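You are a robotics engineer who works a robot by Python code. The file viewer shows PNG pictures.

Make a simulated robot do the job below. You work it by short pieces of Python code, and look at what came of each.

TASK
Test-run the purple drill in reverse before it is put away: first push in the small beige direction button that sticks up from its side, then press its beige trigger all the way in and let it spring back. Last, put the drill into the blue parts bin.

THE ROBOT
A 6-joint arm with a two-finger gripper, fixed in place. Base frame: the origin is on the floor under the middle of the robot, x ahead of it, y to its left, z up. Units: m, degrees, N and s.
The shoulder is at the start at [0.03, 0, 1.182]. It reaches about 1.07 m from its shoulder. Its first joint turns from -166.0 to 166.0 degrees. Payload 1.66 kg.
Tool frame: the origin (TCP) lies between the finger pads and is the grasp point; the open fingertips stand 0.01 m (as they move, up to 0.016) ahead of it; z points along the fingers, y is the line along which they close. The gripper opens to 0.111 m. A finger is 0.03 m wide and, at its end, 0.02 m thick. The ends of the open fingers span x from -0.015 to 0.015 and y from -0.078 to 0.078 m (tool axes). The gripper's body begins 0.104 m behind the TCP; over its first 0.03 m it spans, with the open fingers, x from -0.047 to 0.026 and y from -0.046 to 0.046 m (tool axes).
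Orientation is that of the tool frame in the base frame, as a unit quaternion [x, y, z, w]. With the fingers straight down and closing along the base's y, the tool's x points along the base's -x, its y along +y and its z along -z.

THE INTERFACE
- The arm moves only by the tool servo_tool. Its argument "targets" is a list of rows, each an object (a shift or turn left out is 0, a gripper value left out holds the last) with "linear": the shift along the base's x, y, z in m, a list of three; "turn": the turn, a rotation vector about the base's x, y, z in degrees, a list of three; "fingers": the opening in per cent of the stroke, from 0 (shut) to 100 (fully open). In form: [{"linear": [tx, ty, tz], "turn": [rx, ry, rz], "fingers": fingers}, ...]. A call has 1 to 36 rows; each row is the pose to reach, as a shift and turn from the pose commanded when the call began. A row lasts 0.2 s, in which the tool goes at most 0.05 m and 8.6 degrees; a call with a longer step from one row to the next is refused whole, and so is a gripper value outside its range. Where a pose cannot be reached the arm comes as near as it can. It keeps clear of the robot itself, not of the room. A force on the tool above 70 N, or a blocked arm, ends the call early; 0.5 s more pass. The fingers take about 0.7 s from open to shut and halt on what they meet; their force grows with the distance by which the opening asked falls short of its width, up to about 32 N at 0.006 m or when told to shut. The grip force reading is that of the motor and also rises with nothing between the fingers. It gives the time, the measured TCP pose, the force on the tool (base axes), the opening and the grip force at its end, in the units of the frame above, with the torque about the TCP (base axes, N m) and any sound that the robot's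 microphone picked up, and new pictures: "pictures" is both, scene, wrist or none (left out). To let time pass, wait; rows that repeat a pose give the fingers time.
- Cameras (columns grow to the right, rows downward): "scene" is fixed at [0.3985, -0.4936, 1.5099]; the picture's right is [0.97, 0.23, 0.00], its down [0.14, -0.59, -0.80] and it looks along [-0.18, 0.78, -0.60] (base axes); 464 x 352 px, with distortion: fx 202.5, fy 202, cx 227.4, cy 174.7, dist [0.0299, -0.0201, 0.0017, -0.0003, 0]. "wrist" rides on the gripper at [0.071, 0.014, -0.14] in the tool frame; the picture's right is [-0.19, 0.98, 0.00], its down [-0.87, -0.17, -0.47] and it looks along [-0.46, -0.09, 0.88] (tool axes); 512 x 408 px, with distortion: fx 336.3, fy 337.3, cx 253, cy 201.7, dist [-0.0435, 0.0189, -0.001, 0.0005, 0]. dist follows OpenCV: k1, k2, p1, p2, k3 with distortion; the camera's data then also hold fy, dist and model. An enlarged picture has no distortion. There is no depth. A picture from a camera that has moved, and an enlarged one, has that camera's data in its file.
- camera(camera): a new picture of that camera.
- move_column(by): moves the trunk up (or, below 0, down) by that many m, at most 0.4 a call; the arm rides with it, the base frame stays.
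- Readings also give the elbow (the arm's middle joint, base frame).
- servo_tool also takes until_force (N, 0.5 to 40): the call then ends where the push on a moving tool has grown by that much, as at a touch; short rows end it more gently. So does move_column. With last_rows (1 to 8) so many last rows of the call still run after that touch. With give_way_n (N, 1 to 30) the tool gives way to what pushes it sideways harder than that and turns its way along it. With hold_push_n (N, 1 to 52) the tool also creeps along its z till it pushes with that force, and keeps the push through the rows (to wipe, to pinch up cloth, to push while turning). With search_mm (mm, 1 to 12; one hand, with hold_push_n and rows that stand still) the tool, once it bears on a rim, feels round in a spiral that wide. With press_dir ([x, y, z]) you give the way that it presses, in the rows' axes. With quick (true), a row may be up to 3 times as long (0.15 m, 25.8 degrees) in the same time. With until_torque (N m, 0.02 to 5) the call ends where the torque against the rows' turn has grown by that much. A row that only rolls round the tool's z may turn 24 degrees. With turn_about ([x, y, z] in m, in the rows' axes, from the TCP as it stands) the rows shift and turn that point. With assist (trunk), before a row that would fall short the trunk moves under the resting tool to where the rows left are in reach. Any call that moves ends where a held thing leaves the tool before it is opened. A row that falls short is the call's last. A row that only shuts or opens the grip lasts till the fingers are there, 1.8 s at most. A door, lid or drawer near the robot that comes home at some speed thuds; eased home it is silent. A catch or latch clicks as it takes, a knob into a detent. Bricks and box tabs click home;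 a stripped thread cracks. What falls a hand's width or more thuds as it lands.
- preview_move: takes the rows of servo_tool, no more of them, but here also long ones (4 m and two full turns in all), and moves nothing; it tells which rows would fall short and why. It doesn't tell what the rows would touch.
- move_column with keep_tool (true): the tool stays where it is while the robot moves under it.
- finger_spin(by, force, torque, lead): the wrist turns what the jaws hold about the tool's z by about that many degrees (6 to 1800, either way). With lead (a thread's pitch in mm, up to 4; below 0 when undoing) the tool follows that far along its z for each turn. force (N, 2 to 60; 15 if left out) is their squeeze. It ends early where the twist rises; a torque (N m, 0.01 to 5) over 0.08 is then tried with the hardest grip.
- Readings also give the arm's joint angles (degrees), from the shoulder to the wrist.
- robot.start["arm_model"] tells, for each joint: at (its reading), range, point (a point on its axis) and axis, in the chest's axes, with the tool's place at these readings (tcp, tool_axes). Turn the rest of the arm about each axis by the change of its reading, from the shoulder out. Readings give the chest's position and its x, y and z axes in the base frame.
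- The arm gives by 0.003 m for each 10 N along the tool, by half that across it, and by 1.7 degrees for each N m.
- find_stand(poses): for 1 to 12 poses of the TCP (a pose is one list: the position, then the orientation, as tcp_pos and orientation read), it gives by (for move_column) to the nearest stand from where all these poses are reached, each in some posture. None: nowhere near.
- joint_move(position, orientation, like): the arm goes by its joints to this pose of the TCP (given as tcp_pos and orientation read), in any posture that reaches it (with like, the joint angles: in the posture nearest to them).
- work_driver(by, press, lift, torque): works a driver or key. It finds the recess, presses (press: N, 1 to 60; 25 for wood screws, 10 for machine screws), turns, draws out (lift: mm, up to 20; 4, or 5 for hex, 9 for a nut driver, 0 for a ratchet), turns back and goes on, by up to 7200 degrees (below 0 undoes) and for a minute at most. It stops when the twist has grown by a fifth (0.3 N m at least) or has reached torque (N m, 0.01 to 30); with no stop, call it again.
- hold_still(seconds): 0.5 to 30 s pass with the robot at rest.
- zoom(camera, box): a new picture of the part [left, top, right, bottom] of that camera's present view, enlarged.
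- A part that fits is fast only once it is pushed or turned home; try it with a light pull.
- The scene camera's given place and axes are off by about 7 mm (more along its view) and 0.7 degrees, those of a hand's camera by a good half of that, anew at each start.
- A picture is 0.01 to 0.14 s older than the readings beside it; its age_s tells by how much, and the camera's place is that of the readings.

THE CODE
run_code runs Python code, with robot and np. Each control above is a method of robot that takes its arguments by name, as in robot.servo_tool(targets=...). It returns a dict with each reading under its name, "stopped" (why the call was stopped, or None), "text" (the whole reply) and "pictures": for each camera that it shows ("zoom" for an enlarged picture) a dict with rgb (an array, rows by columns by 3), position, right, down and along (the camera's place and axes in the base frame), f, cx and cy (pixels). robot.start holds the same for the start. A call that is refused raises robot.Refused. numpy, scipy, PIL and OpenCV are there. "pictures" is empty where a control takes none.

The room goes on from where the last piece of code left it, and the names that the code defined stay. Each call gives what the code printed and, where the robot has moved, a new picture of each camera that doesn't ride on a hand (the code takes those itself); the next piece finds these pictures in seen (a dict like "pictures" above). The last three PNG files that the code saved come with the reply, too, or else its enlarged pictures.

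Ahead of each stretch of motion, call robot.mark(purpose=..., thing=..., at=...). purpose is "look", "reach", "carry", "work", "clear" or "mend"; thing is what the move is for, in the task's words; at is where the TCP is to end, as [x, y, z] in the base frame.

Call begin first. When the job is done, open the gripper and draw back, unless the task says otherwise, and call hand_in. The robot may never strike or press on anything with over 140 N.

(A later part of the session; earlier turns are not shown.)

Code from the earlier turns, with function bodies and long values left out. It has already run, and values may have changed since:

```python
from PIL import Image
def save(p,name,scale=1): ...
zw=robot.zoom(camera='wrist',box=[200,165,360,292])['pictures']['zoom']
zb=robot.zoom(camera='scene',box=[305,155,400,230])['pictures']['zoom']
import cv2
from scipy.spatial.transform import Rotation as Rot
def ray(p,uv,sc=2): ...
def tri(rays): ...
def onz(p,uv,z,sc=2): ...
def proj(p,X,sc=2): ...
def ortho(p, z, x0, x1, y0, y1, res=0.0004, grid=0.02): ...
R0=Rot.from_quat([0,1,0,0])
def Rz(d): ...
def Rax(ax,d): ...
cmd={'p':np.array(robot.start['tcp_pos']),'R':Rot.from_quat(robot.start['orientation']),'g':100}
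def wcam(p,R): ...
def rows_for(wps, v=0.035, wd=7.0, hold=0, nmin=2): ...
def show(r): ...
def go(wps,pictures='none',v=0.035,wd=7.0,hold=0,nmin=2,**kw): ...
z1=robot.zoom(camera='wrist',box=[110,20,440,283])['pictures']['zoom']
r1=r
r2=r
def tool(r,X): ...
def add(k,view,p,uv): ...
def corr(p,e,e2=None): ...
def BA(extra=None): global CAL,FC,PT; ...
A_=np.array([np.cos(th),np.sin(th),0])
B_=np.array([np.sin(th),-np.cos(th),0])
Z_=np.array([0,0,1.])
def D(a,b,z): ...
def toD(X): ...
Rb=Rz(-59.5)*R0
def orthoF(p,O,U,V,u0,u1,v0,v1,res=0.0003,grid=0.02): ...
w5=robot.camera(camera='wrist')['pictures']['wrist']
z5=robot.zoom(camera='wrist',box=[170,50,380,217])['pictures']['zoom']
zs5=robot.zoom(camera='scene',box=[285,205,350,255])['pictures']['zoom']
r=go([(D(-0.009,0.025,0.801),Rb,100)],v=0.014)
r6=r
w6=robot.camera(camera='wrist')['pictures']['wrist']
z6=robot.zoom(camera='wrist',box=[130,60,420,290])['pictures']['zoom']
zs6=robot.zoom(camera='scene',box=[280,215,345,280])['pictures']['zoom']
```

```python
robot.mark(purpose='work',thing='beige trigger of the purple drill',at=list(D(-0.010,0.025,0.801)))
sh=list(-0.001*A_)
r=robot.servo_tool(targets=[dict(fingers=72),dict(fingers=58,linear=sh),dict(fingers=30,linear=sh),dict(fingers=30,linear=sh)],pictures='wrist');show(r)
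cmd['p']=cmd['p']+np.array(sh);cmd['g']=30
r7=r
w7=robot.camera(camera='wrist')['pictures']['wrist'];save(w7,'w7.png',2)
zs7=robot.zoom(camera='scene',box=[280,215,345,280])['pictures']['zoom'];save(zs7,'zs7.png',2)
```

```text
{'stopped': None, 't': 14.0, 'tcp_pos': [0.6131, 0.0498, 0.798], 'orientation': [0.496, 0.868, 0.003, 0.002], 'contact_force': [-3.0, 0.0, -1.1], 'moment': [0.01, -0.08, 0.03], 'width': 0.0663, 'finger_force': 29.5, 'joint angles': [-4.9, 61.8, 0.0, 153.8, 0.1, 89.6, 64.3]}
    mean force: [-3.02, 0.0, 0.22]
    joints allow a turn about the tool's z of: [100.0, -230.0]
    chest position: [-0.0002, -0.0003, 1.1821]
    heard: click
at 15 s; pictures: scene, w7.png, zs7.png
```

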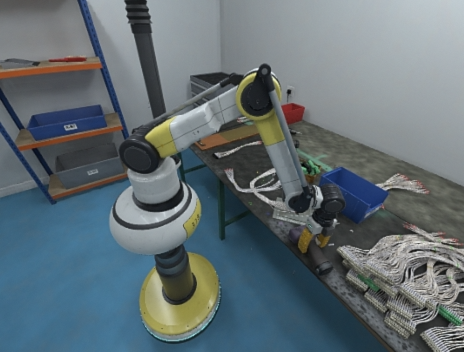

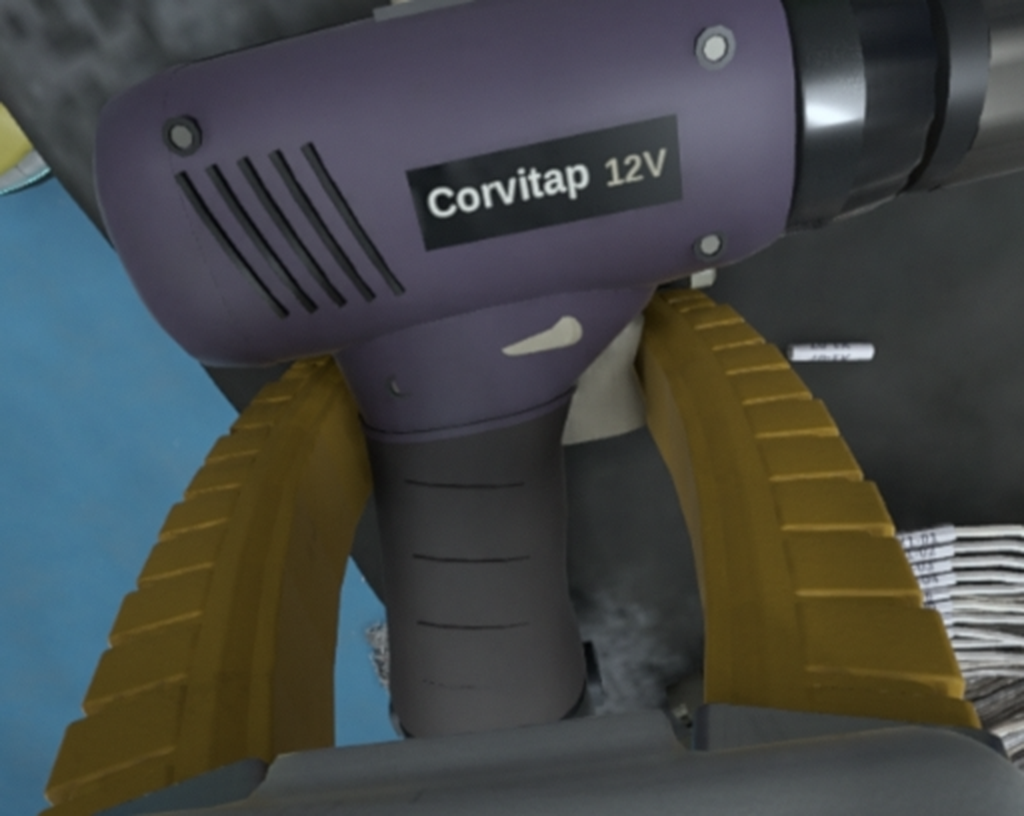

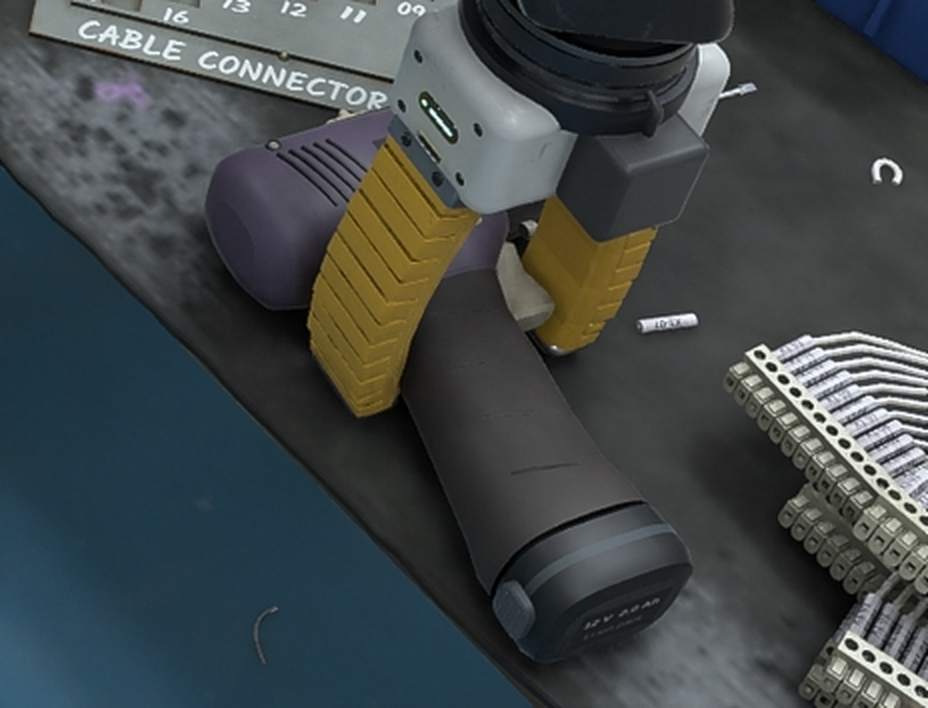

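```python
z7=robot.zoom(camera='wrist',box=[130,60,420,290])['pictures']['zoom']
i1=orthoF(corr(z6,CAL['w']),D(0,0,0.807),A_,B_,-0.02,0.05,-0.02,0.06,0.00013,0.01)
i2=orthoF(corr(z7,CAL['w']),D(0,0,0.807),A_,B_,-0.02,0.05,-0.02,0.06,0.00013,0.01)
Image.fromarray(np.hstack([i1,i2])).save('o1.png')
zs7b=robot.zoom(camera='scene',box=[304,224,334,247])['pictures']['zoom'];save(zs7b,'zs7b.png',2)
```

```text
at 17 s; pictures: o1.png, zs7b.png
```

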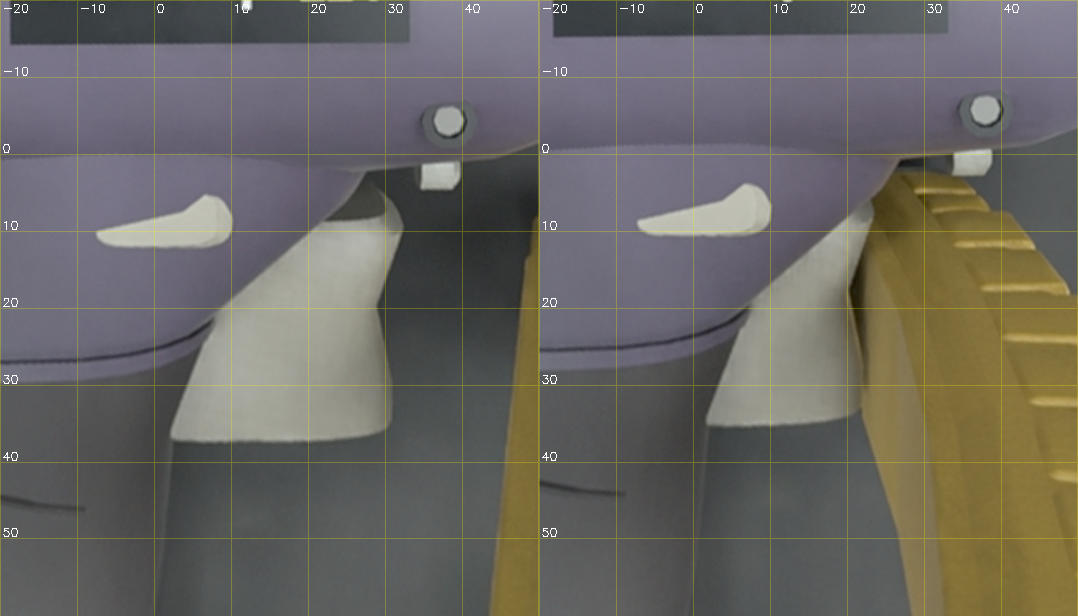

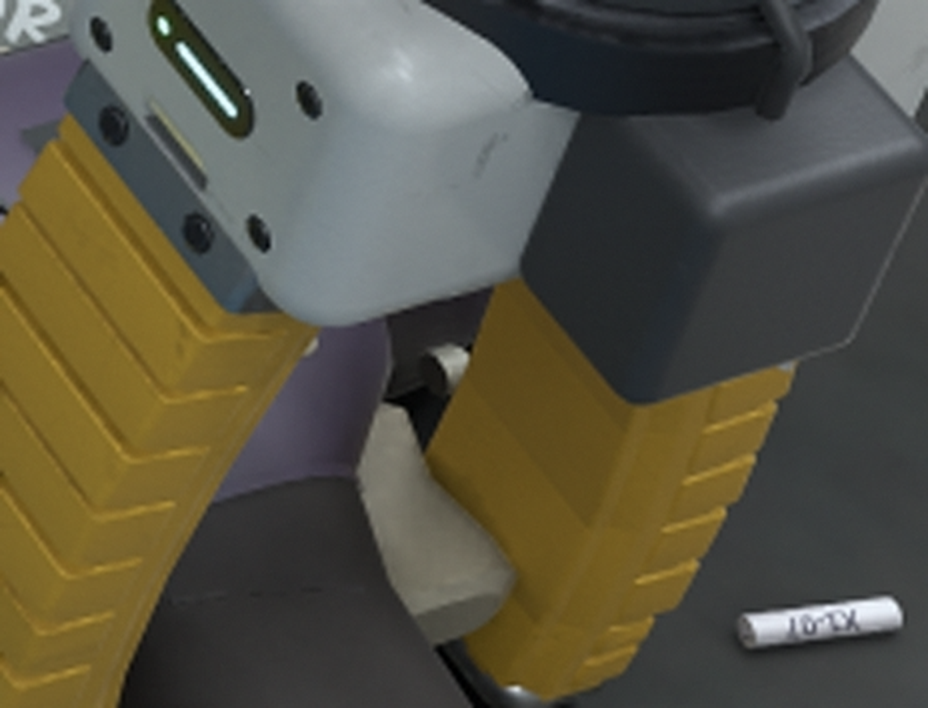

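```python
robot.mark(purpose='clear',thing='beige trigger of the purple drill',at=list(cmd['p']))
r=robot.servo_tool(targets=[dict(fingers=85)],pictures='wrist');show(r)
cmd['g']=85
r8=r
w8=robot.camera(camera='wrist')['pictures']['wrist'];save(w8,'w8.png',2)
zb2=robot.zoom(camera='scene',box=[310,160,395,228])['pictures']['zoom'];save(zb2,'zb2.png',2)
zb3=robot.zoom(camera='scene',box=[348,186,394,226])['pictures']['zoom'];save(zb3,'zb3.png',2)
```

```text
{'stopped': None, 't': 18.0, 'tcp_pos': [0.6136, 0.0501, 0.7994], 'orientation': [0.496, 0.869, 0.004, 0.003], 'contact_force': [0.6, -0.1, 0.2], 'moment': [0.01, -0.01, 0.01], 'width': 0.0938, 'finger_force': 0.6, 'joint angles': [-4.8, 61.7, 0.0, 153.7, 0.1, 89.5, 64.2]}
    mean force: [-0.46, 0.54, -1.39]
    joints allow a turn about the tool's z of: [100.0, -230.0]
    chest position: [-0.0001, -0.0003, 1.1821]
at 18 s; pictures: scene, w8.png, zb2.png, zb3.png
```

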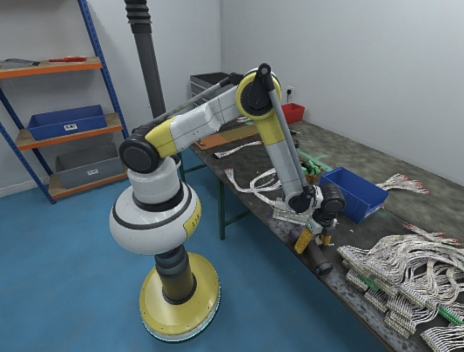

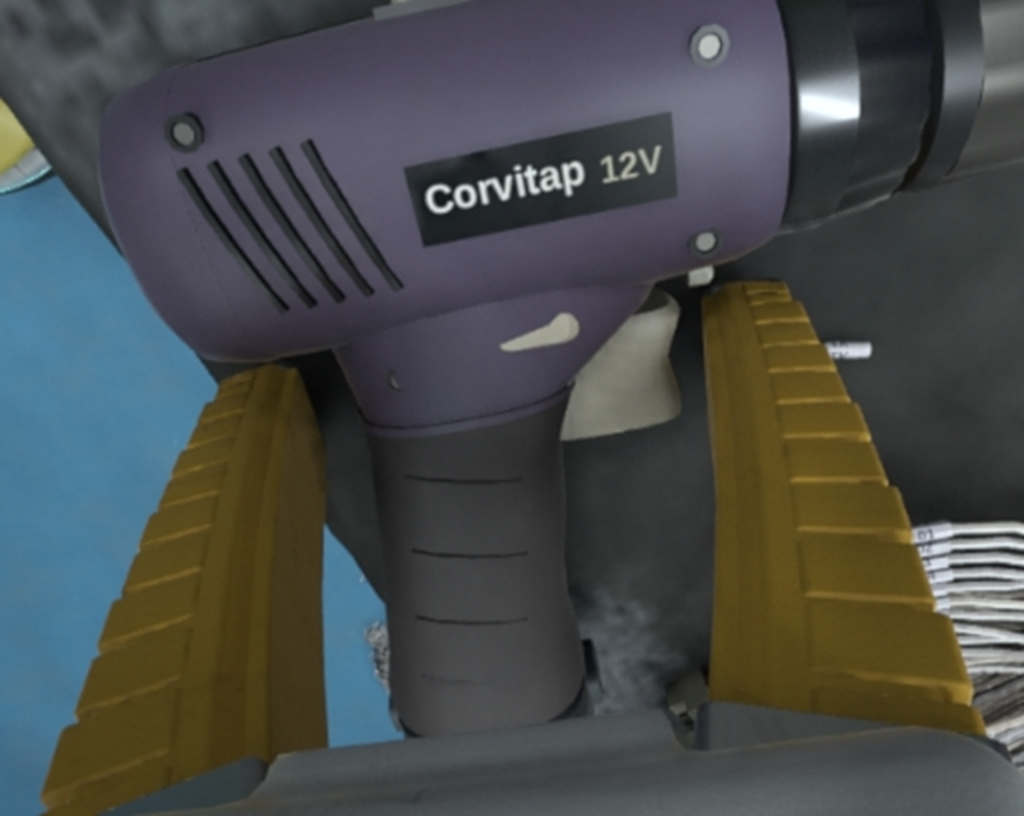

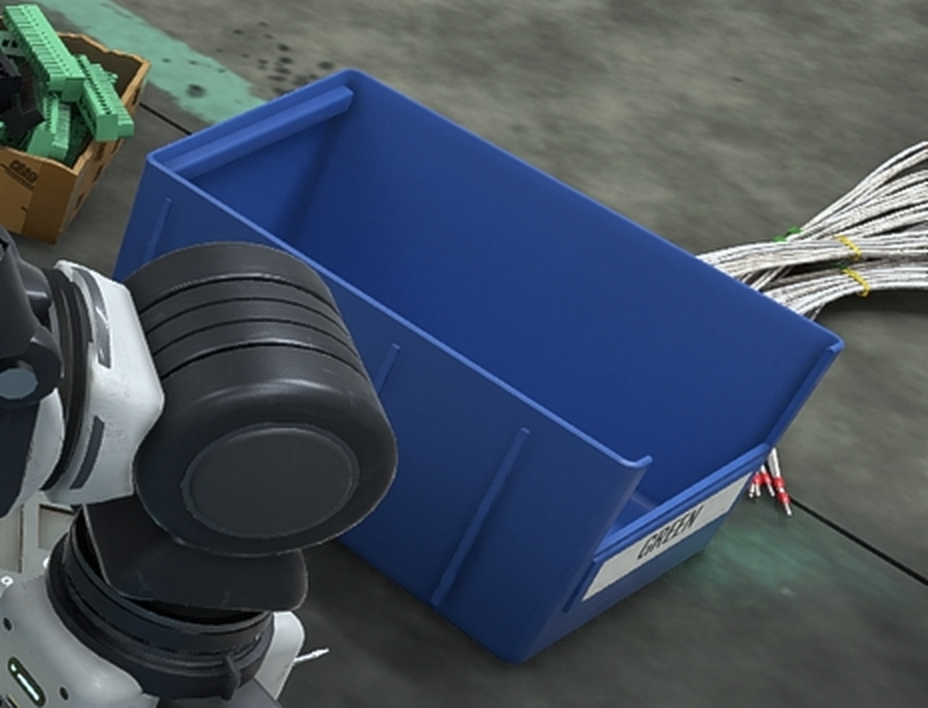

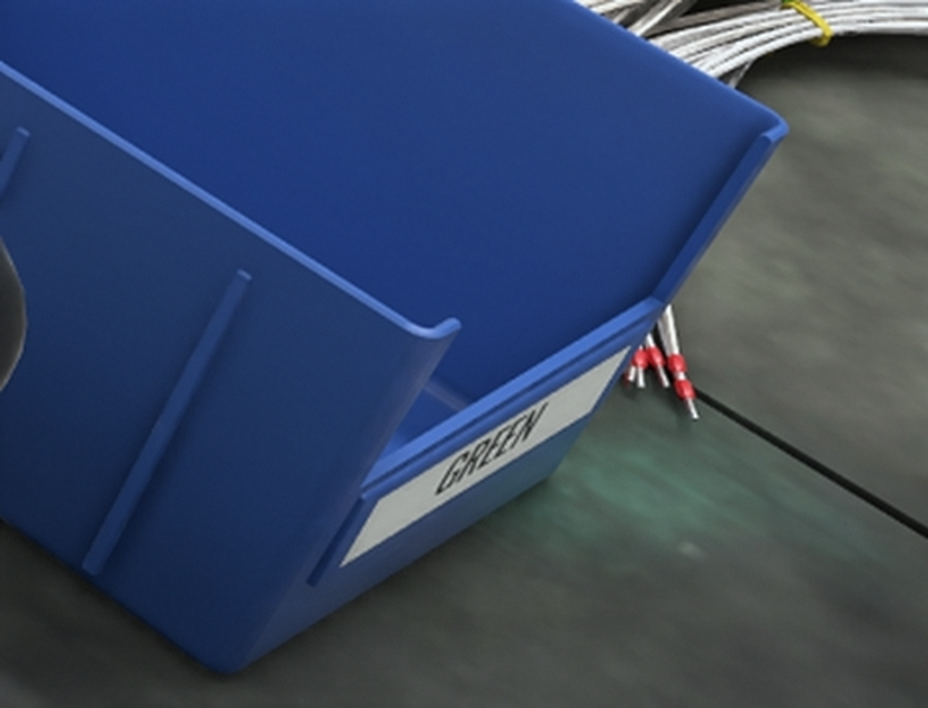

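```python
cb=corr(zb,CAL['s']);cb3=corr(zb3,CAL['s'])
ZT=0.778
bot=[onz(cb,uv,ZT) for uv in [(124,371),(511,653),(683,543)]]
print(bot,np.linalg.norm(bot[0]-bot[1]),np.linalg.norm(bot[2]-bot[1]))
for zz in (0.898,0.903,0.908):
    top=[onz(cb,uv,zz) for uv in [(173,190),(360,108),(811,358),(625,474)]]
    print(zz,top,[round(np.linalg.norm(top[i]-top[i-1]),4) for i in range(4)])
top=np.array([onz(cb,uv,0.903) for uv in [(173,190),(360,108),(811,358),(625,474)]])
BC=top.mean(0)*[1,1,0]+[0,0,ZT]
L_=(top[3]-top[0]+top[2]-top[1]);L_/=np.linalg.norm(L_);W_=np.cross(Z_,L_)
print(BC,L_,W_,np.degrees(np.arctan2(L_[1],L_[0])))
MB=np.c_[L_,W_,Z_]
def toB(X): return (np.array(X)-BC)@MB
print(toB(top),toB(bot))
def onplane(p,uv,P0,n):
    o,d=ray(p,uv);return o+d*((P0-o)@n)/(d@n)
for uv in [(366,474),(660,300),(458,322),(765,135)]: print(toB(onplane(cb3,uv,BC+0.117*L_,L_)))
for uv in [(355,127),(362,133),(362,146)]: print(toB(onplane(cb,uv,BC+0.064*W_,W_)))
print(robot.start['arm_model'])
for rr in (r1,r2,r6): print(rr['elbow'],rr['joint angles'],rr['tcp_pos'])
```

```text
[array([0.6695, 0.3864, 0.778 ]), array([0.8247, 0.2204, 0.778 ]), array([0.9269, 0.3145, 0.778 ])] 0.2272729376370297 0.13894360200049313
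0.898 [array([0.665 , 0.3928, 0.898 ]), array([0.7749, 0.4942, 0.898 ]), array([0.9357, 0.321 , 0.898 ]), array([0.8283, 0.2201, 0.898 ])] [np.float64(0.2376), np.float64(0.1495), np.float64(0.2363), np.float64(0.1474)]
0.903 [array([0.6628, 0.3855, 0.903 ]), array([0.7718, 0.4861, 0.903 ]), array([0.9312, 0.3143, 0.903 ]), array([0.8247, 0.2143, 0.903 ])] [np.float64(0.2357), np.float64(0.1483), np.float64(0.2343), np.float64(0.1462)]
0.908 [array([0.6606, 0.3782, 0.908 ]), array([0.7687, 0.4779, 0.908 ]), array([0.9268, 0.3076, 0.908 ]), array([0.8211, 0.2084, 0.908 ])] [np.float64(0.2337), np.float64(0.147), np.float64(0.2324), np.float64(0.1449)]
[0.7976 0.35   0.778 ] [ 0.6837 -0.7297  0.    ] [ 0.7297  0.6837 -0.    ] -46.86524846550942
[[-0.1181 -0.0741  0.125 ]
 [-0.1169  0.0741  0.125 ]
 [ 0.1174  0.0731  0.125 ]
 [ 0.1176 -0.0731  0.125 ]] [[-0.1141 -0.0686  0.    ]
 [ 0.1131 -0.0689  0.    ]
 [ 0.1143  0.0701  0.    ]]
[ 0.117  -0.0708  0.0794]
[0.117  0.0587 0.0718]
[ 0.117  -0.0689  0.1288]
[0.117  0.0596 0.1273]
[-0.1107  0.064   0.1198]
[-0.106   0.064   0.1186]
[-0.1034  0.064   0.1116]
{'at': [-11.4, -17.3, 0.0, 107.37, 0.03, 89.96, 11.37], 'range': [[-164.0, 164.0], [-52.0, 84.0], [0.0, 0.0], [28.0, 167.0], [-164.0, 164.0], [-115.0, 115.0], [-172.0, 172.0]], 'point': [[0.03, 0.0, -0.1675], [0.03, 0.0, 0.0], [-0.0027, -0.0066, 0.1072], [-0.0792, -0.022, 0.3575], [0.2442, 0.0432, 0.2543], [0.3422, 0.0629, 0.2543], [0.3422, 0.063, 0.1893]], 'axis': [[0.0, 0.0, -1.0], [0.0, 0.0, 0.0], [0.0, 0.0, 0.0], [0.0, 0.0, 0.0], [0.9803, 0.1976, 0.0], [-0.1976, 0.9803, 0.0005], [0.0006, 0.0006, -1.0]], 'slides': [False, False, False, False, False, False, False], 'tcp': [0.3424, 0.0631, 0.0044], 'tool_axes': [[-1.0, -0.0005, -0.0006], [-0.0005, 1.0, 0.0006], [0.0006, 0.0006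, -1.0]]}
[0.251, 0.0237, 1.485] [-5.9, 36.4, 0.0, 136.6, -0.1, 90.2, 65.0] [0.5855, 0.0576, 0.9807]
[0.3201, 0.0323, 1.417] [-6.5, 51.2, 0.0, 145.9, -0.1, 89.8, 65.6] [0.6128, 0.0669, 0.8802]
[0.3603, 0.0315, 1.3596] [-4.9, 61.8, 0.0, 153.6, 0.2, 89.5, 64.5] [0.614, 0.0513, 0.7998]
at 18 s; pictures: none, as the robot has not moved
```

```python
from scipy.optimize import nnls
# drill frame (mm): x = a (nose), y = -b (top of the drill), z = up side ; origin under the button, mid plane
S=[]
def sp(a,b,n,r_,tag): S.append((a,-b,n,r_,tag))
for a in np.arange(-45,26,7): sp(a,-28,0,27.5,'body')
for t in np.arange(0,360,45): sp(-59,-28+13*np.cos(np.radians(t)),12*np.sin(np.radians(t)),14,'rear')
for t in np.arange(0,360,45): sp(40,-28+16*np.cos(np.radians(t)),15*np.sin(np.radians(t)),10,'bodyfront')
for a in (45,52,60): sp(a,-28,0,24,'ring')
for a in np.arange(68,101,5.3): sp(a,-28,0,21,'chuck')
for t in np.arange(0,360,45): sp(112,-28+9*np.cos(np.radians(t)),9*np.sin(np.radians(t)),8,'chuckend')
for a in np.arange(122,163,2.5): sp(a,-28,0,3 if a<146 else 2,'bit')
for a in (-9,-3,3): sp(a,-57,0,5,'speed')
for b in np.arange(10,116,7):
    ar=np.interp(b,[0,20,70,115],[-43,-42,-50,-60]);af=np.interp(b,[0,25,70,115],[20,4,-2,-3]);rr_=np.interp(b,[0,70,115],[18,18,23])
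    for a in (ar+rr_,af-rr_): sp(a,b,0,rr_,'handle')
for b in (120,128):
    for a in (-48,-15):
        for n in (-12,12): sp(a,b,n,12,'batt')
for b in (14,21,28): sp(23,b,0,7,'TRIG')
SP=np.array([q[:3] for q in S],float);SR=np.array([q[3] for q in S],float);ST=[q[4] for q in S]
COM=np.array([-3,-14,0.])
def plate(c,u,v,hu,hv,t,name):
    u=np.array(u,float);v=np.array(v,float);return (np.array(c,float),u/np.linalg.norm(u),v/np.linalg.norm(v),hu,hv,t,name)
PL=[plate((0,0,1.5),(1,0,0),(0,1,0),114,70,1.5,'floor'),plate((0,-70,62),(1,0,0),(0,-4,125),116,61.5,1.5,'near'),plate((0,70,62),(1,0,0),(0,4,125),116,61.5,1.5,'far'),
    plate((-114.3,0,62),(0,1,0),(-4,0,125),72,61.5,1.5,'back'),plate((113.6,0,35.5),(0,1,0),(4,0,125),72,35,1.5,'front'),
    plate((115,66.5,98),(0,1,0),(4,0,125),5,25.5,1.5,'retfar'),plate((115,-66.5,98),(0,1,0),(4,0,125),5,25.5,1.5,'retnear'),plate((-109,0,115),(1,0,0),(0,1,0),3,62,3.5,'ledge')]
def dists(P,Rr):
    out=[]
    for c,u,v,hu,hv,t,name in PL:
        d=P-c;q=c+np.clip(d@u,-hu,hu)[:,None]*u+np.clip(d@v,-hv,hv)[:,None]*v
        e=P-q;n=np.linalg.norm(e,axis=1)+1e-9;out.append((n-Rr-t,e/n[:,None],q))
    return out
def settle(c,R,mu=0.0,it=600,com=COM):
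    c=np.array(c,float);k=60.
    for i in range(it):
        P=R.apply(SP-com)+c;J=[];g=[];tags=[]
        for (d,n,q),pl in zip(dists(P,SR),PL):
            for j in np.where(d<2.5)[0]:
                dirs=[n[j]]
                if mu>0:
                    t1=np.cross(n[j],[.3,.5,.81]);t1/=np.linalg.norm(t1);t2=np.cross(n[j],t1)
                    dirs=[n[j]+mu*(np.cos(x)*t1+np.sin(x)*t2) for x in np.arange(6)*np.pi/3]
                for dd in dirs: J.append(np.r_[dd,np.cross(q[j]-c,dd)/k]);g.append(max(d[j],-0.5));tags.append(ST[j]+'-'+pl[6])
        f=np.array([0,0,-1.2,0,0,0.]);lam=[]
        if J:
            J=np.array(J);h=-(np.array(g)+J@f)
            E=np.vstack([J.T,h]);ff=np.r_[np.zeros(6),1];lam,_=nnls(E,ff,maxiter=2000);rs=E@lam-ff
            if abs(rs[6])<1e-9: return None
            f=f-rs[:6]/rs[6]
        c+=f[:3];R=Rot.from_rotvec(f[3:]/k)*R
        if np.linalg.norm(f)<0.004: break
        if c[2]<0: return None
    return c,R,sorted({t for t,l in zip(tags,lam) if l>1e-3}),i
def desc(o,com=COM):
    c,R,tags,i=o;P=R.apply(SP-com)+c;M=R.as_matrix()
    return 'com %s nose %s handle %s lo %s hi %s it %d %s'%(c.round(),M[:,0].round(2),(-M[:,1]).round(2),(P-SR[:,None]).min(0).round(),(P+SR[:,None]).max(0).round(),i,tags)
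import time
t0=time.time();rng=np.random.default_rng(0);RES=[]
while time.time()-t0<40:
    R=Rot.random(random_state=rng.integers(1e9));P=R.apply(SP-COM)
    c=np.array([rng.uniform(-45,45),rng.uniform(-25,25),rng.uniform(50,125)])
    if min(d.min() for d,n,q in dists(P+c,SR))<-1 : continue
    if ((P+c)[:,2]-SR).min()<2: continue
    o=settle(c,R)
    if o: RES.append(o)
RES.sort(key=lambda o:o[0][2]);last=None;print(len(RES))
U=[]
for o in RES:
    if any((o[1]*u[1].inv()).magnitude()<0.15 for u in U): continue
    U.append(o);print(desc(o))
    if len(U)>24: break
```

```text
180
com [47. -8. 63.] nose [-0.87 -0.49  0.  ] handle [ 0.31 -0.55  0.78] lo [-112.  -85.    3.] hi [138.  67. 171.] it 472 ['bit-back', 'bit-near', 'body-floor', 'handle-retnear', 'rear-far']
com [47.  8. 63.] nose [-0.87  0.49 -0.  ] handle [0.31 0.55 0.78] lo [-112.  -67.    3.] hi [138.  85. 171.] it 303 ['bit-back', 'bit-far', 'body-floor', 'handle-retfar', 'rear-near']
com [31. -9. 63.] nose [ 0.24 -0.64  0.73] handle [-0.91 -0.41 -0.06] lo [-100.  -99.    3.] hi [114.  68. 188.] it 233 ['batt-floor', 'batt-near', 'chuck-near', 'rear-far', 'rear-floor']
com [-25.   9.  63.] nose [-0.24  0.64  0.73] handle [ 0.91  0.41 -0.06] lo [-109.  -68.    3.] hi [105.  99. 188.] it 78 ['batt-far', 'batt-floor', 'chuck-far', 'rear-floor', 'rear-near']
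com [29.  9. 63.] nose [0.24 0.64 0.73] handle [-0.91  0.41 -0.06] lo [-102.  -68.    3.] hi [112.  99. 188.] it 577 ['batt-far', 'batt-floor', 'chuck-far', 'rear-floor', 'rear-near']
com [-20.  -9.  63.] nose [-0.24 -0.64  0.73] handle [ 0.91 -0.41 -0.06] lo [-103.  -99.    3.] hi [111.  68. 188.] it 240 ['batt-floor', 'batt-near', 'chuck-near', 'rear-far', 'rear-floor']
com [20.  1. 64.] nose [0.1  0.66 0.75] handle [-0.97  0.22 -0.07] lo [-110.  -68.    3.] hi [ 95. 103. 192.] it 599 ['batt-floor', 'chuck-far', 'rear-floor', 'rear-near']
com [-17.  10.  64.] nose [ 0.09 -0.66  0.75] handle [ 1.    0.06 -0.07] lo [ -93. -103.    3.] hi [108.  68. 192.] it 386 ['batt-far', 'batt-floor', 'chuck-near', 'rear-far', 'rear-floor']
com [26. 10. 64.] nose [-0.09 -0.66  0.75] handle [-1.    0.06 -0.07] lo [ -99. -103.    3.] hi [102.  68. 192.] it 315 ['batt-far', 'batt-floor', 'chuck-near', 'rear-far', 'rear-floor']
com [-16. -10.  64.] nose [0.09 0.66 0.75] handle [ 1.   -0.06 -0.07] lo [-92. -68.   3.] hi [108. 103. 192.] it 149 ['batt-floor', 'batt-near', 'chuck-far', 'rear-floor', 'rear-near']
com [ 27. -10.  64.] nose [-0.09  0.66  0.75] handle [-1.   -0.06 -0.07] lo [-98. -68.   3.] hi [103. 103. 192.] it 214 ['batt-floor', 'batt-near', 'chuck-far', 'rear-floor', 'rear-near']
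com [18.  0. 64.] nose [ 0.07 -0.66  0.75] handle [-0.98 -0.18 -0.07] lo [-111. -103.    3.] hi [ 93.  68. 192.] it 599 ['batt-floor', 'chuck-near', 'rear-far', 'rear-floor']
com [-21.   2.  64.] nose [-0.04 -0.66  0.75] handle [ 0.99 -0.13 -0.07] lo [ -97. -103.    3.] hi [107.  68. 193.] it 599 ['batt-floor', 'chuck-near', 'rear-far', 'rear-floor']
com [-43.   8.  67.] nose [ 0.87  0.49 -0.09] handle [-0.23  0.55  0.81] lo [-126.  -68.    3.] hi [112.  84. 181.] it 98 ['bit-far', 'bit-front', 'body-floor', 'chuck-floor', 'handle-ledge', 'rear-near']
com [-29.   4.  70.] nose [ 0.08 -0.04  1.  ] handle [ 0.9  -0.42 -0.09] lo [-99. -67.   3.] hi [ 90.  51. 240.] it 55 ['batt-floor', 'rear-floor']
com [ 37. -24.  70.] nose [-0.09  0.    1.  ] handle [-1.    0.02 -0.09] lo [-88. -52.   3.] hi [113.   3. 240.] it 121 ['batt-floor', 'rear-floor']
com [-21.   1.  70.] nose [ 0.09 -0.01  1.  ] handle [ 0.99 -0.07 -0.09] lo [-97. -31.   3.] hi [104.  32. 240.] it 482 ['batt-floor', 'rear-floor']
com [ 28. -18.  70.] nose [-0.08  0.04  1.  ] handle [-0.88  0.46 -0.09] lo [-89. -67.   3.] hi [ 96.  56. 240.] it 114 ['batt-floor', 'rear-floor']
com [ 22. -13.  70.] nose [-0.09 -0.02  1.  ] handle [-0.97 -0.21 -0.09] lo [-103.  -60.    3.] hi [ 96.  23. 240.] it 47 ['batt-floor', 'rear-floor']
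com [29. 12. 71.] nose [ 0.02 -0.23  0.97] handle [-0.9  -0.42 -0.08] lo [-92. -56.   3.] hi [ 98.  67. 237.] it 91 ['batt-floor', 'rear-floor']
com [37. 19. 71.] nose [-0.03 -0.23  0.97] handle [-0.97 -0.22 -0.08] lo [-88. -27.   3.] hi [111.  66. 237.] it 59 ['batt-floor', 'rear-floor']
com [27. -6. 71.] nose [-0.13  0.19  0.97] handle [-0.96 -0.26 -0.08] lo [-96. -67.   3.] hi [101.  45. 237.] it 120 ['batt-floor', 'rear-floor']
com [ 31. -16.  71.] nose [-0.92  0.39 -0.1 ] handle [-0.26 -0.39  0.88] lo [-111. -100.    3.] hi [112.  67. 194.] it 276 ['bit-back', 'bit-far', 'chuck-floor', 'handle-near', 'rear-front', 'speed-floor']
com [-40. -13.  73.] nose [ 0.98 -0.    0.21] handle [-0.16  0.64  0.75] lo [-117.  -68.    3.] hi [129.  82. 175.] it 251 ['batt-far', 'bit-front', 'body-near', 'handle-ledge', 'rear-floor']
com [-40.  13.  73.] nose [0.98 0.   0.21] handle [-0.16 -0.64  0.75] lo [-117.  -82.    3.] hi [129.  68. 175.] it 255 ['batt-near', 'bit-front', 'body-far', 'handle-ledge', 'rear-floor']
at 18 s; pictures: none, as the robot has not moved
```

```python
from scipy.optimize import brentq
def finger_pts(width):
    def chain(ph):
        p=[np.array([22.,-104])];an=[]
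        for i in (1,2,3):
            t=np.radians(18-i*ph);an.append(t);p.append(p[-1]+39*np.array([np.sin(t),np.cos(t)]))
        return np.array(p),an
    ph=brentq(lambda ph:np.interp(0,chain(ph)[0][:,1],chain(ph)[0][:,0])-width/2,-3,20)
    p,an=chain(ph);out=[]
    for i in range(3):
        for u in np.linspace(0,1,9):
            q=p[i]*(1-u)+p[i+1]*u;n=np.array([np.cos(an[i]),-np.sin(an[i])])
            for tk in (0,10,24-4*(i+u)/3):
                for x in (-15,0,15):
                    for sg in (1,-1): out.append((x,sg*(q+tk*n)[0],(q+tk*n)[1]))
    return np.array(out)
def ik(p,R):
    M=R.as_matrix();wc=np.array(p)-0.25*M[:,2];az=np.arctan2(wc[1],wc[0]-0.03)
    Q=Rot.from_euler('z',-az)*R*R0.inv();e=Q.as_euler('XYZ',degrees=True)
    return dict(rad=round(np.hypot(wc[0]-.03,wc[1]),4),z=round(wc[2],3),J1=round(-np.degrees(az),1),J4=round(e[0],1),J5=round(90+e[1],1),J6=round((-e[2]+90)%360-90,1))
print(ik(r8['tcp_pos'],Rot.from_quat(r8['orientation'])))
RD0=Rot.from_matrix(np.c_[A_,-B_,Z_]);PD0=D(0.001,0,0.804);RB=Rot.from_matrix(MB)
def grasp(theta,yaw,b):
    a=np.interp(b,[25,70,115],[-19.5,-26,-31.5])
    R=Rz(yaw)*Rax(A_,theta)*Rb
    return np.array([a,-b,0.]),RD0.inv()*R
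def poseA1(Lr,yaw=0,Wr=36):
    R=Rz(yaw)*Rot.from_euler('y',-22,degrees=True)*Rot.from_euler('x',-60,degrees=True)
    c=np.array([Lr,Wr,36])+R.apply(COM-[-48,28,0]);return settle(c,R,mu=0.3,it=150)
FP=finger_pts(62)
for Lr in (-70,-60,-50,-40):
    o=poseA1(Lr,3);print(Lr,desc(o));c,R=o[:2]
    for theta,yaw in [(45,0),(45,-8),(55,0),(55,-8)]:
        gp,gR=grasp(theta,yaw,58);tp=c+R.apply(gp-COM);tR=R*gR
        P=tR.apply(FP)+tp;cl={pl[6]:round(d.min()) for (d,n,q),pl in zip(dists(P,0),PL) if d.min()<20}
        print('    ',theta,yaw,tp.round(),cl,{k:float(v) for k,v in ik(BC+MB@tp/1000,RB*tR).items()})
for rad in (0.76,0.78,0.79,0.80,0.81):
    print(rad,robot.find_stand(poses=[[0.03+rad*np.cos(.5),rad*np.sin(.5),0.88]+list(R0.as_quat())])['text'])
```

```text
{'rad': np.float64(0.5834), 'z': np.float64(1.049), 'J1': np.float64(-4.8), 'J4': np.float64(0.2), 'J5': np.float64(89.5), 'J6': np.float64(64.3)}
-70 com [-33.   8.  74.] nose [0.97 0.06 0.23] handle [-0.14 -0.63  0.76] lo [-106.  -88.    3.] hi [135.  64. 178.] it 60 ['bit-front', 'handle-near', 'rear-floor']
     45 0 [-59. -21. 103.] {'back': -1, 'ledge': -2} {'rad': 0.8181, 'z': 1.123, 'J1': -32.5, 'J4': -14.4, 'J5': 93.3, 'J6': 165.9}
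     45 -8 [-59. -21. 103.] {'back': -1, 'ledge': -3} {'rad': 0.8135, 'z': 1.116, 'J1': -34.1, 'J4': -19.9, 'J5': 92.7, 'J6': 172.8}
     55 0 [-59. -21. 103.] {'back': -1, 'ledge': -3} {'rad': 0.7759, 'z': 1.124, 'J1': -31.7, 'J4': -11.9, 'J5': 83.4, 'J6': 165.0}
     55 -8 [-59. -21. 103.] {'back': -1, 'ledge': -3} {'rad': 0.7704, 'z': 1.116, 'J1': -33.7, 'J4': -18.6, 'J5': 82.7, 'J6': 172.4}
-60 com [-23.   8.  74.] nose [0.97 0.05 0.24] handle [-0.16 -0.63  0.76] lo [-98. -87.   3.] hi [146.  63. 178.] it 57 ['bit-front', 'handle-near', 'rear-floor']
     45 0 [-50. -21. 103.] {'back': 4, 'ledge': -3} {'rad': 0.8197, 'z': 1.122, 'J1': -32.0, 'J4': -15.0, 'J5': 93.1, 'J6': 166.4}
     45 -8 [-50. -21. 103.] {'back': 1, 'ledge': -3} {'rad': 0.8154, 'z': 1.115, 'J1': -33.6, 'J4': -20.5, 'J5': 92.6, 'J6': 173.4}
     55 0 [-50. -21. 103.] {'back': 4, 'ledge': -3} {'rad': 0.7774, 'z': 1.123, 'J1': -31.2, 'J4': -12.6, 'J5': 83.2, 'J6': 165.6}
     55 -8 [-50. -21. 103.] {'back': 0, 'ledge': -3} {'rad': 0.7722, 'z': 1.115, 'J1': -33.2, 'J4': -19.3, 'J5': 82.5, 'J6': 172.9}
-50 com [-15.   9.  75.] nose [0.97 0.07 0.25] handle [-0.15 -0.63  0.76] lo [-90. -88.   3.] hi [153.  65. 178.] it 55 ['bit-front', 'handle-near', 'rear-floor']
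     45 0 [-42. -20. 103.] {'back': 11, 'ledge': 1} {'rad': 0.82, 'z': 1.121, 'J1': -31.7, 'J4': -15.7, 'J5': 92.6, 'J6': 165.1}
     45 -8 [-42. -20. 103.] {'back': 7, 'ledge': -2} {'rad': 0.8151, 'z': 1.114, 'J1': -33.3, 'J4': -21.2, 'J5': 92.0, 'J6': 172.1}
     55 0 [-42. -20. 103.] {'back': 11, 'ledge': 1} {'rad': 0.778, 'z': 1.123, 'J1': -30.8, 'J4': -13.0, 'J5': 82.7, 'J6': 164.2}
     55 -8 [-42. -20. 103.] {'back': 7, 'ledge': -2} {'rad': 0.7721, 'z': 1.114, 'J1': -32.8, 'J4': -19.7, 'J5': 81.9, 'J6': 171.6}
-40 com [-8.  9. 80.] nose [0.93 0.05 0.36] handle [-0.25 -0.62  0.75] lo [-94. -85.   3.] hi [158.  64. 180.] it 46 ['batt-near', 'chuck-front', 'rear-floor']
     45 0 [-39. -19. 105.] {'back': 10, 'ledge': 1} {'rad': 0.8228, 'z': 1.114, 'J1': -33.4, 'J4': -22.2, 'J5': 93.3, 'J6': 168.0}
     45 -8 [-39. -19. 105.] {'back': 6, 'ledge': -2} {'rad': 0.8191, 'z': 1.104, 'J1': -34.9, 'J4': -27.8, 'J5': 93.1, 'J6': 174.7}
     55 0 [-39. -19. 105.] {'back': 10, 'ledge': 1} {'rad': 0.7802, 'z': 1.116, 'J1': -32.7, 'J4': -20.1, 'J5': 83.3, 'J6': 167.3}
     55 -8 [-39. -19. 105.] {'back': 5, 'ledge': -2} {'rad': 0.7757, 'z': 1.105, 'J1': -34.6, 'J4': -26.8, 'J5': 83.0, 'J6': 174.4}
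0.76 by: 0.0
0.78 by: None
0.79 by: None
0.8 by: None
0.81 by: None
at 18 s; pictures: scene
```

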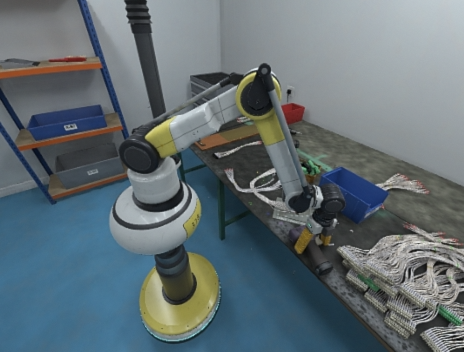

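```python
for zz in (0.80,0.88,1.0):
    print(zz,[(rad,robot.find_stand(poses=[[0.03+rad*np.cos(.5),rad*np.sin(.5),zz]+list(R0.as_quat())])['text']) for rad in (0.75,0.76,0.765,0.77,0.775)])
BODY=np.array([(x,y,z_) for x in (-26,0,26) for y in (-46,-23,0,23,46) for z_ in (-104,-120,-140)]+[(-47,y,z_) for y in (-18,0,18) for z_ in (-108,-140)],float)
GP=np.vstack([finger_pts(62),BODY])
def evalgrips(o,thetas=(0,15,30,45,55),yaws=(-8,),bs=(58,)):
    c,R=o[:2];out=[]
    for theta in thetas:
        for yaw in yaws:
            for b in bs:
                gp,gR=grasp(theta,yaw,b);tp=c+R.apply(gp-COM);tR=R*gR
                P=tR.apply(GP)+tp;cl=min((round(d.min()),pl[6]) for (d,n,q),pl in zip(dists(P,0),PL))
                k=ik(BC+MB@tp/1000,RB*tR);out.append((theta,yaw,b,cl,float(k['rad']),float(k['J6'])))
    return out
t0=time.time();RES2=[]
while time.time()-t0<50:
    R=Rot.random(random_state=rng.integers(1e9));M=R.as_matrix()
    if M[2,2]<0.1 or M[1,2]>0.3: continue
    P=R.apply(SP-COM)
    for _ in range(6):
        c=np.array([rng.uniform(-45,55),rng.uniform(-25,25),0]);c[2]=-(P[:,2]-SR).min()+5
        if c[2]<115 and min(d.min() for d,n,q in dists(P+c,SR))>-1: break
    else: continue
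    o=settle(c,R,mu=0.25,it=200)
    if o and o[3]<199: RES2.append(o)
RES2.sort(key=lambda o:o[0][2]);print(len(RES2));U=[]
for o in RES2:
    if any((o[1]*u[1].inv()).magnitude()<0.12 for u in U): continue
    g=[e for e in evalgrips(o) if e[3][0]>=3 and e[4]<0.76]
    if not g: continue
    U.append(o);print(desc(o));print('      ',g)
    if len(U)>22: break
```

```text
0.8 [(0.75, 'by: -0.1'), (0.76, 'by: -0.1'), (0.765, 'by: -0.1'), (0.77, 'by: -0.1'), (0.775, 'by: -0.1')]
0.88 [(0.75, 'by: 0.0'), (0.76, 'by: 0.0'), (0.765, 'by: 0.0'), (0.77, 'by: 0.0'), (0.775, 'by: 0.0')]
1.0 [(0.75, 'by: 0.0'), (0.76, 'by: 0.0'), (0.765, 'by: 0.0'), (0.77, 'by: 0.0'), (0.775, 'by: 0.0')]
164
com [47.  8. 63.] nose [-0.87  0.49 -0.  ] handle [0.31 0.55 0.78] lo [-112.  -67.    3.] hi [138.  85. 171.] it 75 ['handle-retfar', 'rear-near', 'speed-floor']
       [(0, -8, 58, (3, 'front'), 0.6996, 20.6)]
com [49.  5. 69.] nose [-0.92  0.37 -0.13] handle [0.16 0.64 0.75] lo [-111.  -68.    3.] hi [124.  94. 180.] it 75 ['bit-back', 'chuck-floor', 'handle-far', 'rear-front', 'rear-near']
       [(0, -8, 58, (4, 'far'), 0.7047, 9.5), (15, -8, 58, (3, 'far'), 0.7529, 7.1)]
com [26. 14. 86.] nose [-0.92 -0.24 -0.31] handle [-0.4   0.59  0.7 ] lo [-111.  -57.    3.] hi [113. 114. 200.] it 109 ['bit-back', 'bit-floor', 'handle-far', 'rear-front']
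       [(0, -8, 58, (8, 'far'), 0.7158, -49.6), (15, -8, 58, (4, 'far'), 0.7523, -37.6)]
com [30. 38. 90.] nose [-0.85  0.15  0.5 ] handle [0.52 0.27 0.81] lo [-134.   -7.    3.] hi [140.  90. 191.] it 192 ['bit-ledge', 'handle-far', 'rear-floor']
       [(15, -8, 58, (4, 'retnear'), 0.7396, -18.1)]
com [31. -0. 90.] nose [-0.92 -0.08 -0.37] handle [-0.3   0.76  0.57] lo [-111.  -62.    3.] hi [114. 110. 193.] it 33 ['bit-back', 'bit-floor', 'handle-far', 'rear-front']
       [(0, -8, 58, (14, 'far'), 0.7189, -24.8)]
com [38. 11. 97.] nose [-0.87 -0.25 -0.42] handle [-0.46  0.69  0.55] lo [-89. -65.   3.] hi [127. 121. 199.] it 14 ['bit-floor', 'handle-far', 'rear-front']
       [(0, -8, 58, (9, 'far'), 0.7284, -41.2)]
com [ 30. -12. 100.] nose [-0.92  0.2  -0.34] handle [-0.3   0.21  0.93] lo [-111.  -57.    3.] hi [113.  34. 235.] it 13 ['bit-back', 'bit-floor', 'rear-front']
       [(0, -8, 58, (9, 'near'), 0.6042, -59.3), (15, -8, 58, (27, 'near'), 0.6193, -22.4), (30, -8, 58, (43, 'near'), 0.6506, -11.8), (45, -8, 58, (48, 'far'), 0.6958, -7.4), (55, -8, 58, (47, 'near'), 0.7322, -5.9)]
at 18 s; pictures: scene
```

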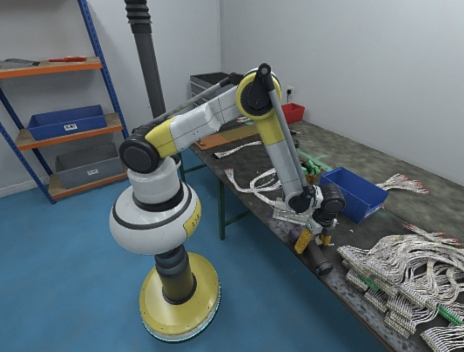

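```python
Rg=Rz(-8)*Rax(A_,12)*Rb
wps=[(D(-0.0105,0.040,0.802),Rz(-5)*Rax(A_,7)*Rb,85),(D(-0.0145,0.048,0.802),Rz(-7)*Rax(A_,10)*Rb,85),(D(-0.0225,0.052,0.801),Rg,75)]
rows=rows_for(wps,v=0.009,wd=4)
for q in rows:
    p=cmd['p']+q['linear'];R=Rot.from_rotvec(np.radians(q['turn']))*cmd['R']
    P=RD0.inv().apply(R.apply(finger_pts(q['fingers']*1.11)/1000)+p-PD0)*1000
    d=np.linalg.norm(P[:,None]-SP[None],axis=2)-SR
    print(round(d.min(),1),ST[d.min(0).argmin()],P[:,2].min().round(1),np.linalg.norm(P[:,:2]-[57,-72],axis=1).min().round(1))
robot.mark(purpose='reach',thing='handle of the purple drill',at=list(wps[-1][0]))
r=go(wps,v=0.009,wd=4,pictures='wrist');print(toD(r['tcp_pos']))
r9=r
w9=robot.camera(camera='wrist')['pictures']['wrist'];save(w9,'w9.png',2)
zs9=robot.zoom(camera='scene',box=[280,215,345,280])['pictures']['zoom'];save(zs9,'zs9.png',2)
```

```text
6.0 TRIG -12.8 29.2
7.4 TRIG -12.9 22.9
7.6 TRIG -13.2 14.5
6.6 TRIG -13.8 8.6
8.3 TRIG -14.4 7.0
7.7 TRIG -15.9 14.9
8.4 TRIG -16.8 20.2
{'stopped': None, 't': 19.9, 'tcp_pos': [0.6174, 0.0224, 0.7985], 'orientation': [0.552, 0.827, 0.061, -0.085], 'contact_force': [-1.1, -0.4, 0.6], 'moment': [0.04, 0.02, 0.02], 'width': 0.0835, 'finger_force': 1.1, 'joint angles': [2.6, 64.1, 0.0, 150.8, 11.2, 94.7, 65.2]}
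    joints allow a turn about the tool's z of: [100.0, -230.0]
    chest position: [-0.0001, -0.0003, 1.1821]
[-0.0198  0.0519  0.7985]
at 20 s; pictures: scene, w9.png, zs9.png
```

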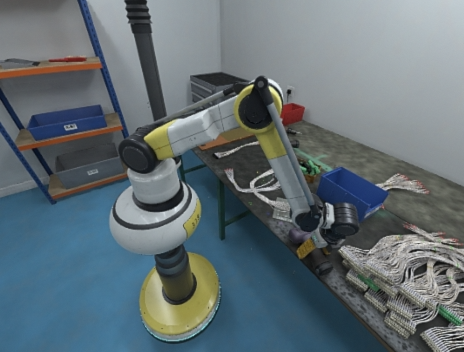

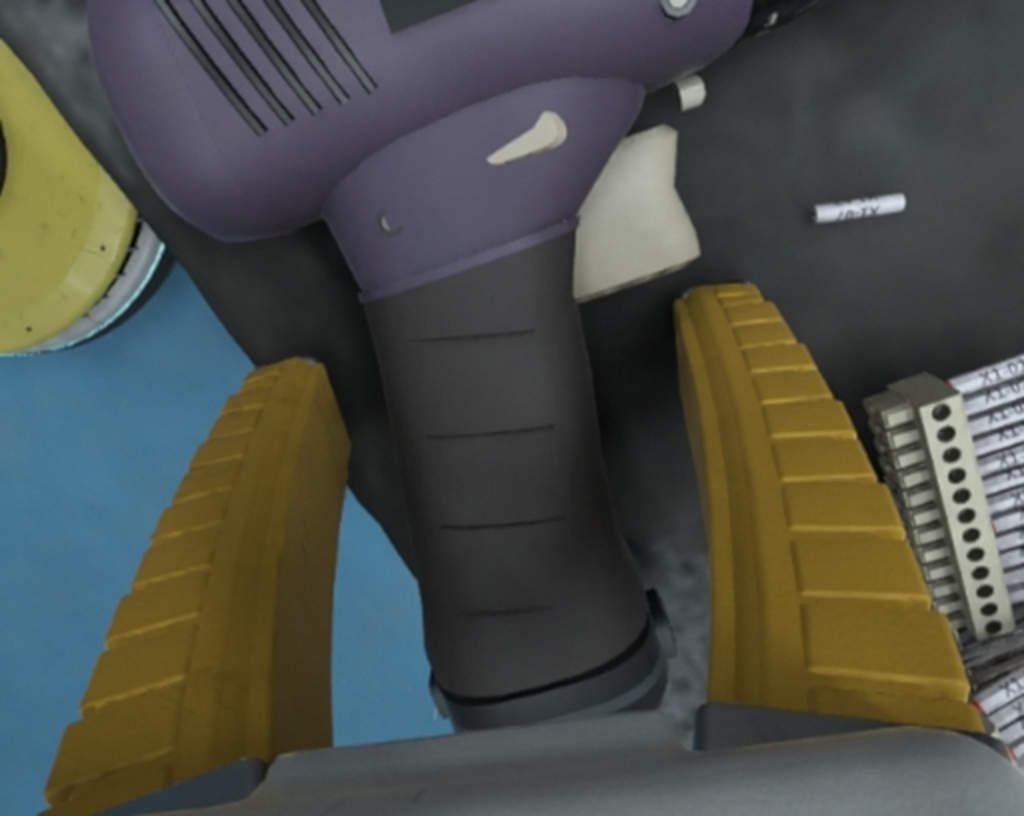

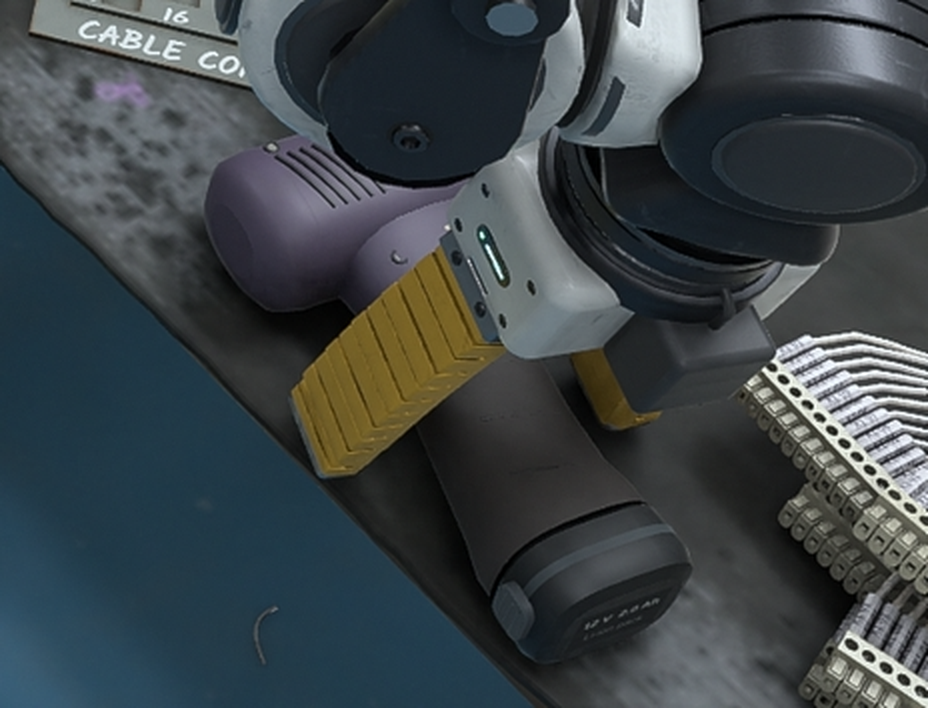

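```python
print(tool(r9,onz(corr(w9,CAL['w']),(577,301),0.808)),tool(r9,onz(corr(w9,CAL['w']),(699,256),0.808)))
z9=robot.zoom(camera='wrist',box=[60,0,400,270])['pictures']['zoom']
sh=list(-0.002*A_+0.002*Z_)
r=robot.servo_tool(targets=[dict(fingers=58,linear=sh),dict(fingers=44,linear=sh),dict(fingers=0,linear=sh)],pictures='wrist');show(r)
cmd['p']=cmd['p']+np.array(sh);cmd['g']=0
r10=r;print(toD(r['tcp_pos']))
w10=robot.camera(camera='wrist')['pictures']['wrist'];save(w10,'w10.png',2)
zs10=robot.zoom(camera='scene',box=[280,215,345,280])['pictures']['zoom'];save(zs10,'zs10.png',2)
```

```text
[ 0.023   0.0187 -0.0047] [ 0.0277  0.0456 -0.0035]
{'stopped': None, 't': 21.4, 'tcp_pos': [0.615, 0.0209, 0.8002], 'orientation': [0.551, 0.828, 0.061, -0.085], 'contact_force': [0.0, -0.1, 0.3], 'moment': [-0.04, -0.17, 0.02], 'width': 0.0448, 'finger_force': 31.3, 'joint angles': [2.7, 63.8, 0.0, 151.0, 11.2, 94.7, 65.0]}
    mean force: [-0.29, 0.04, -0.21]
    joints allow a turn about the tool's z of: [100.0, -230.0]
    chest position: [-0.0001, -0.0003, 1.1821]
[-0.0226  0.0519  0.8002]
at 21 s; pictures: scene, w10.png, zs10.png
```

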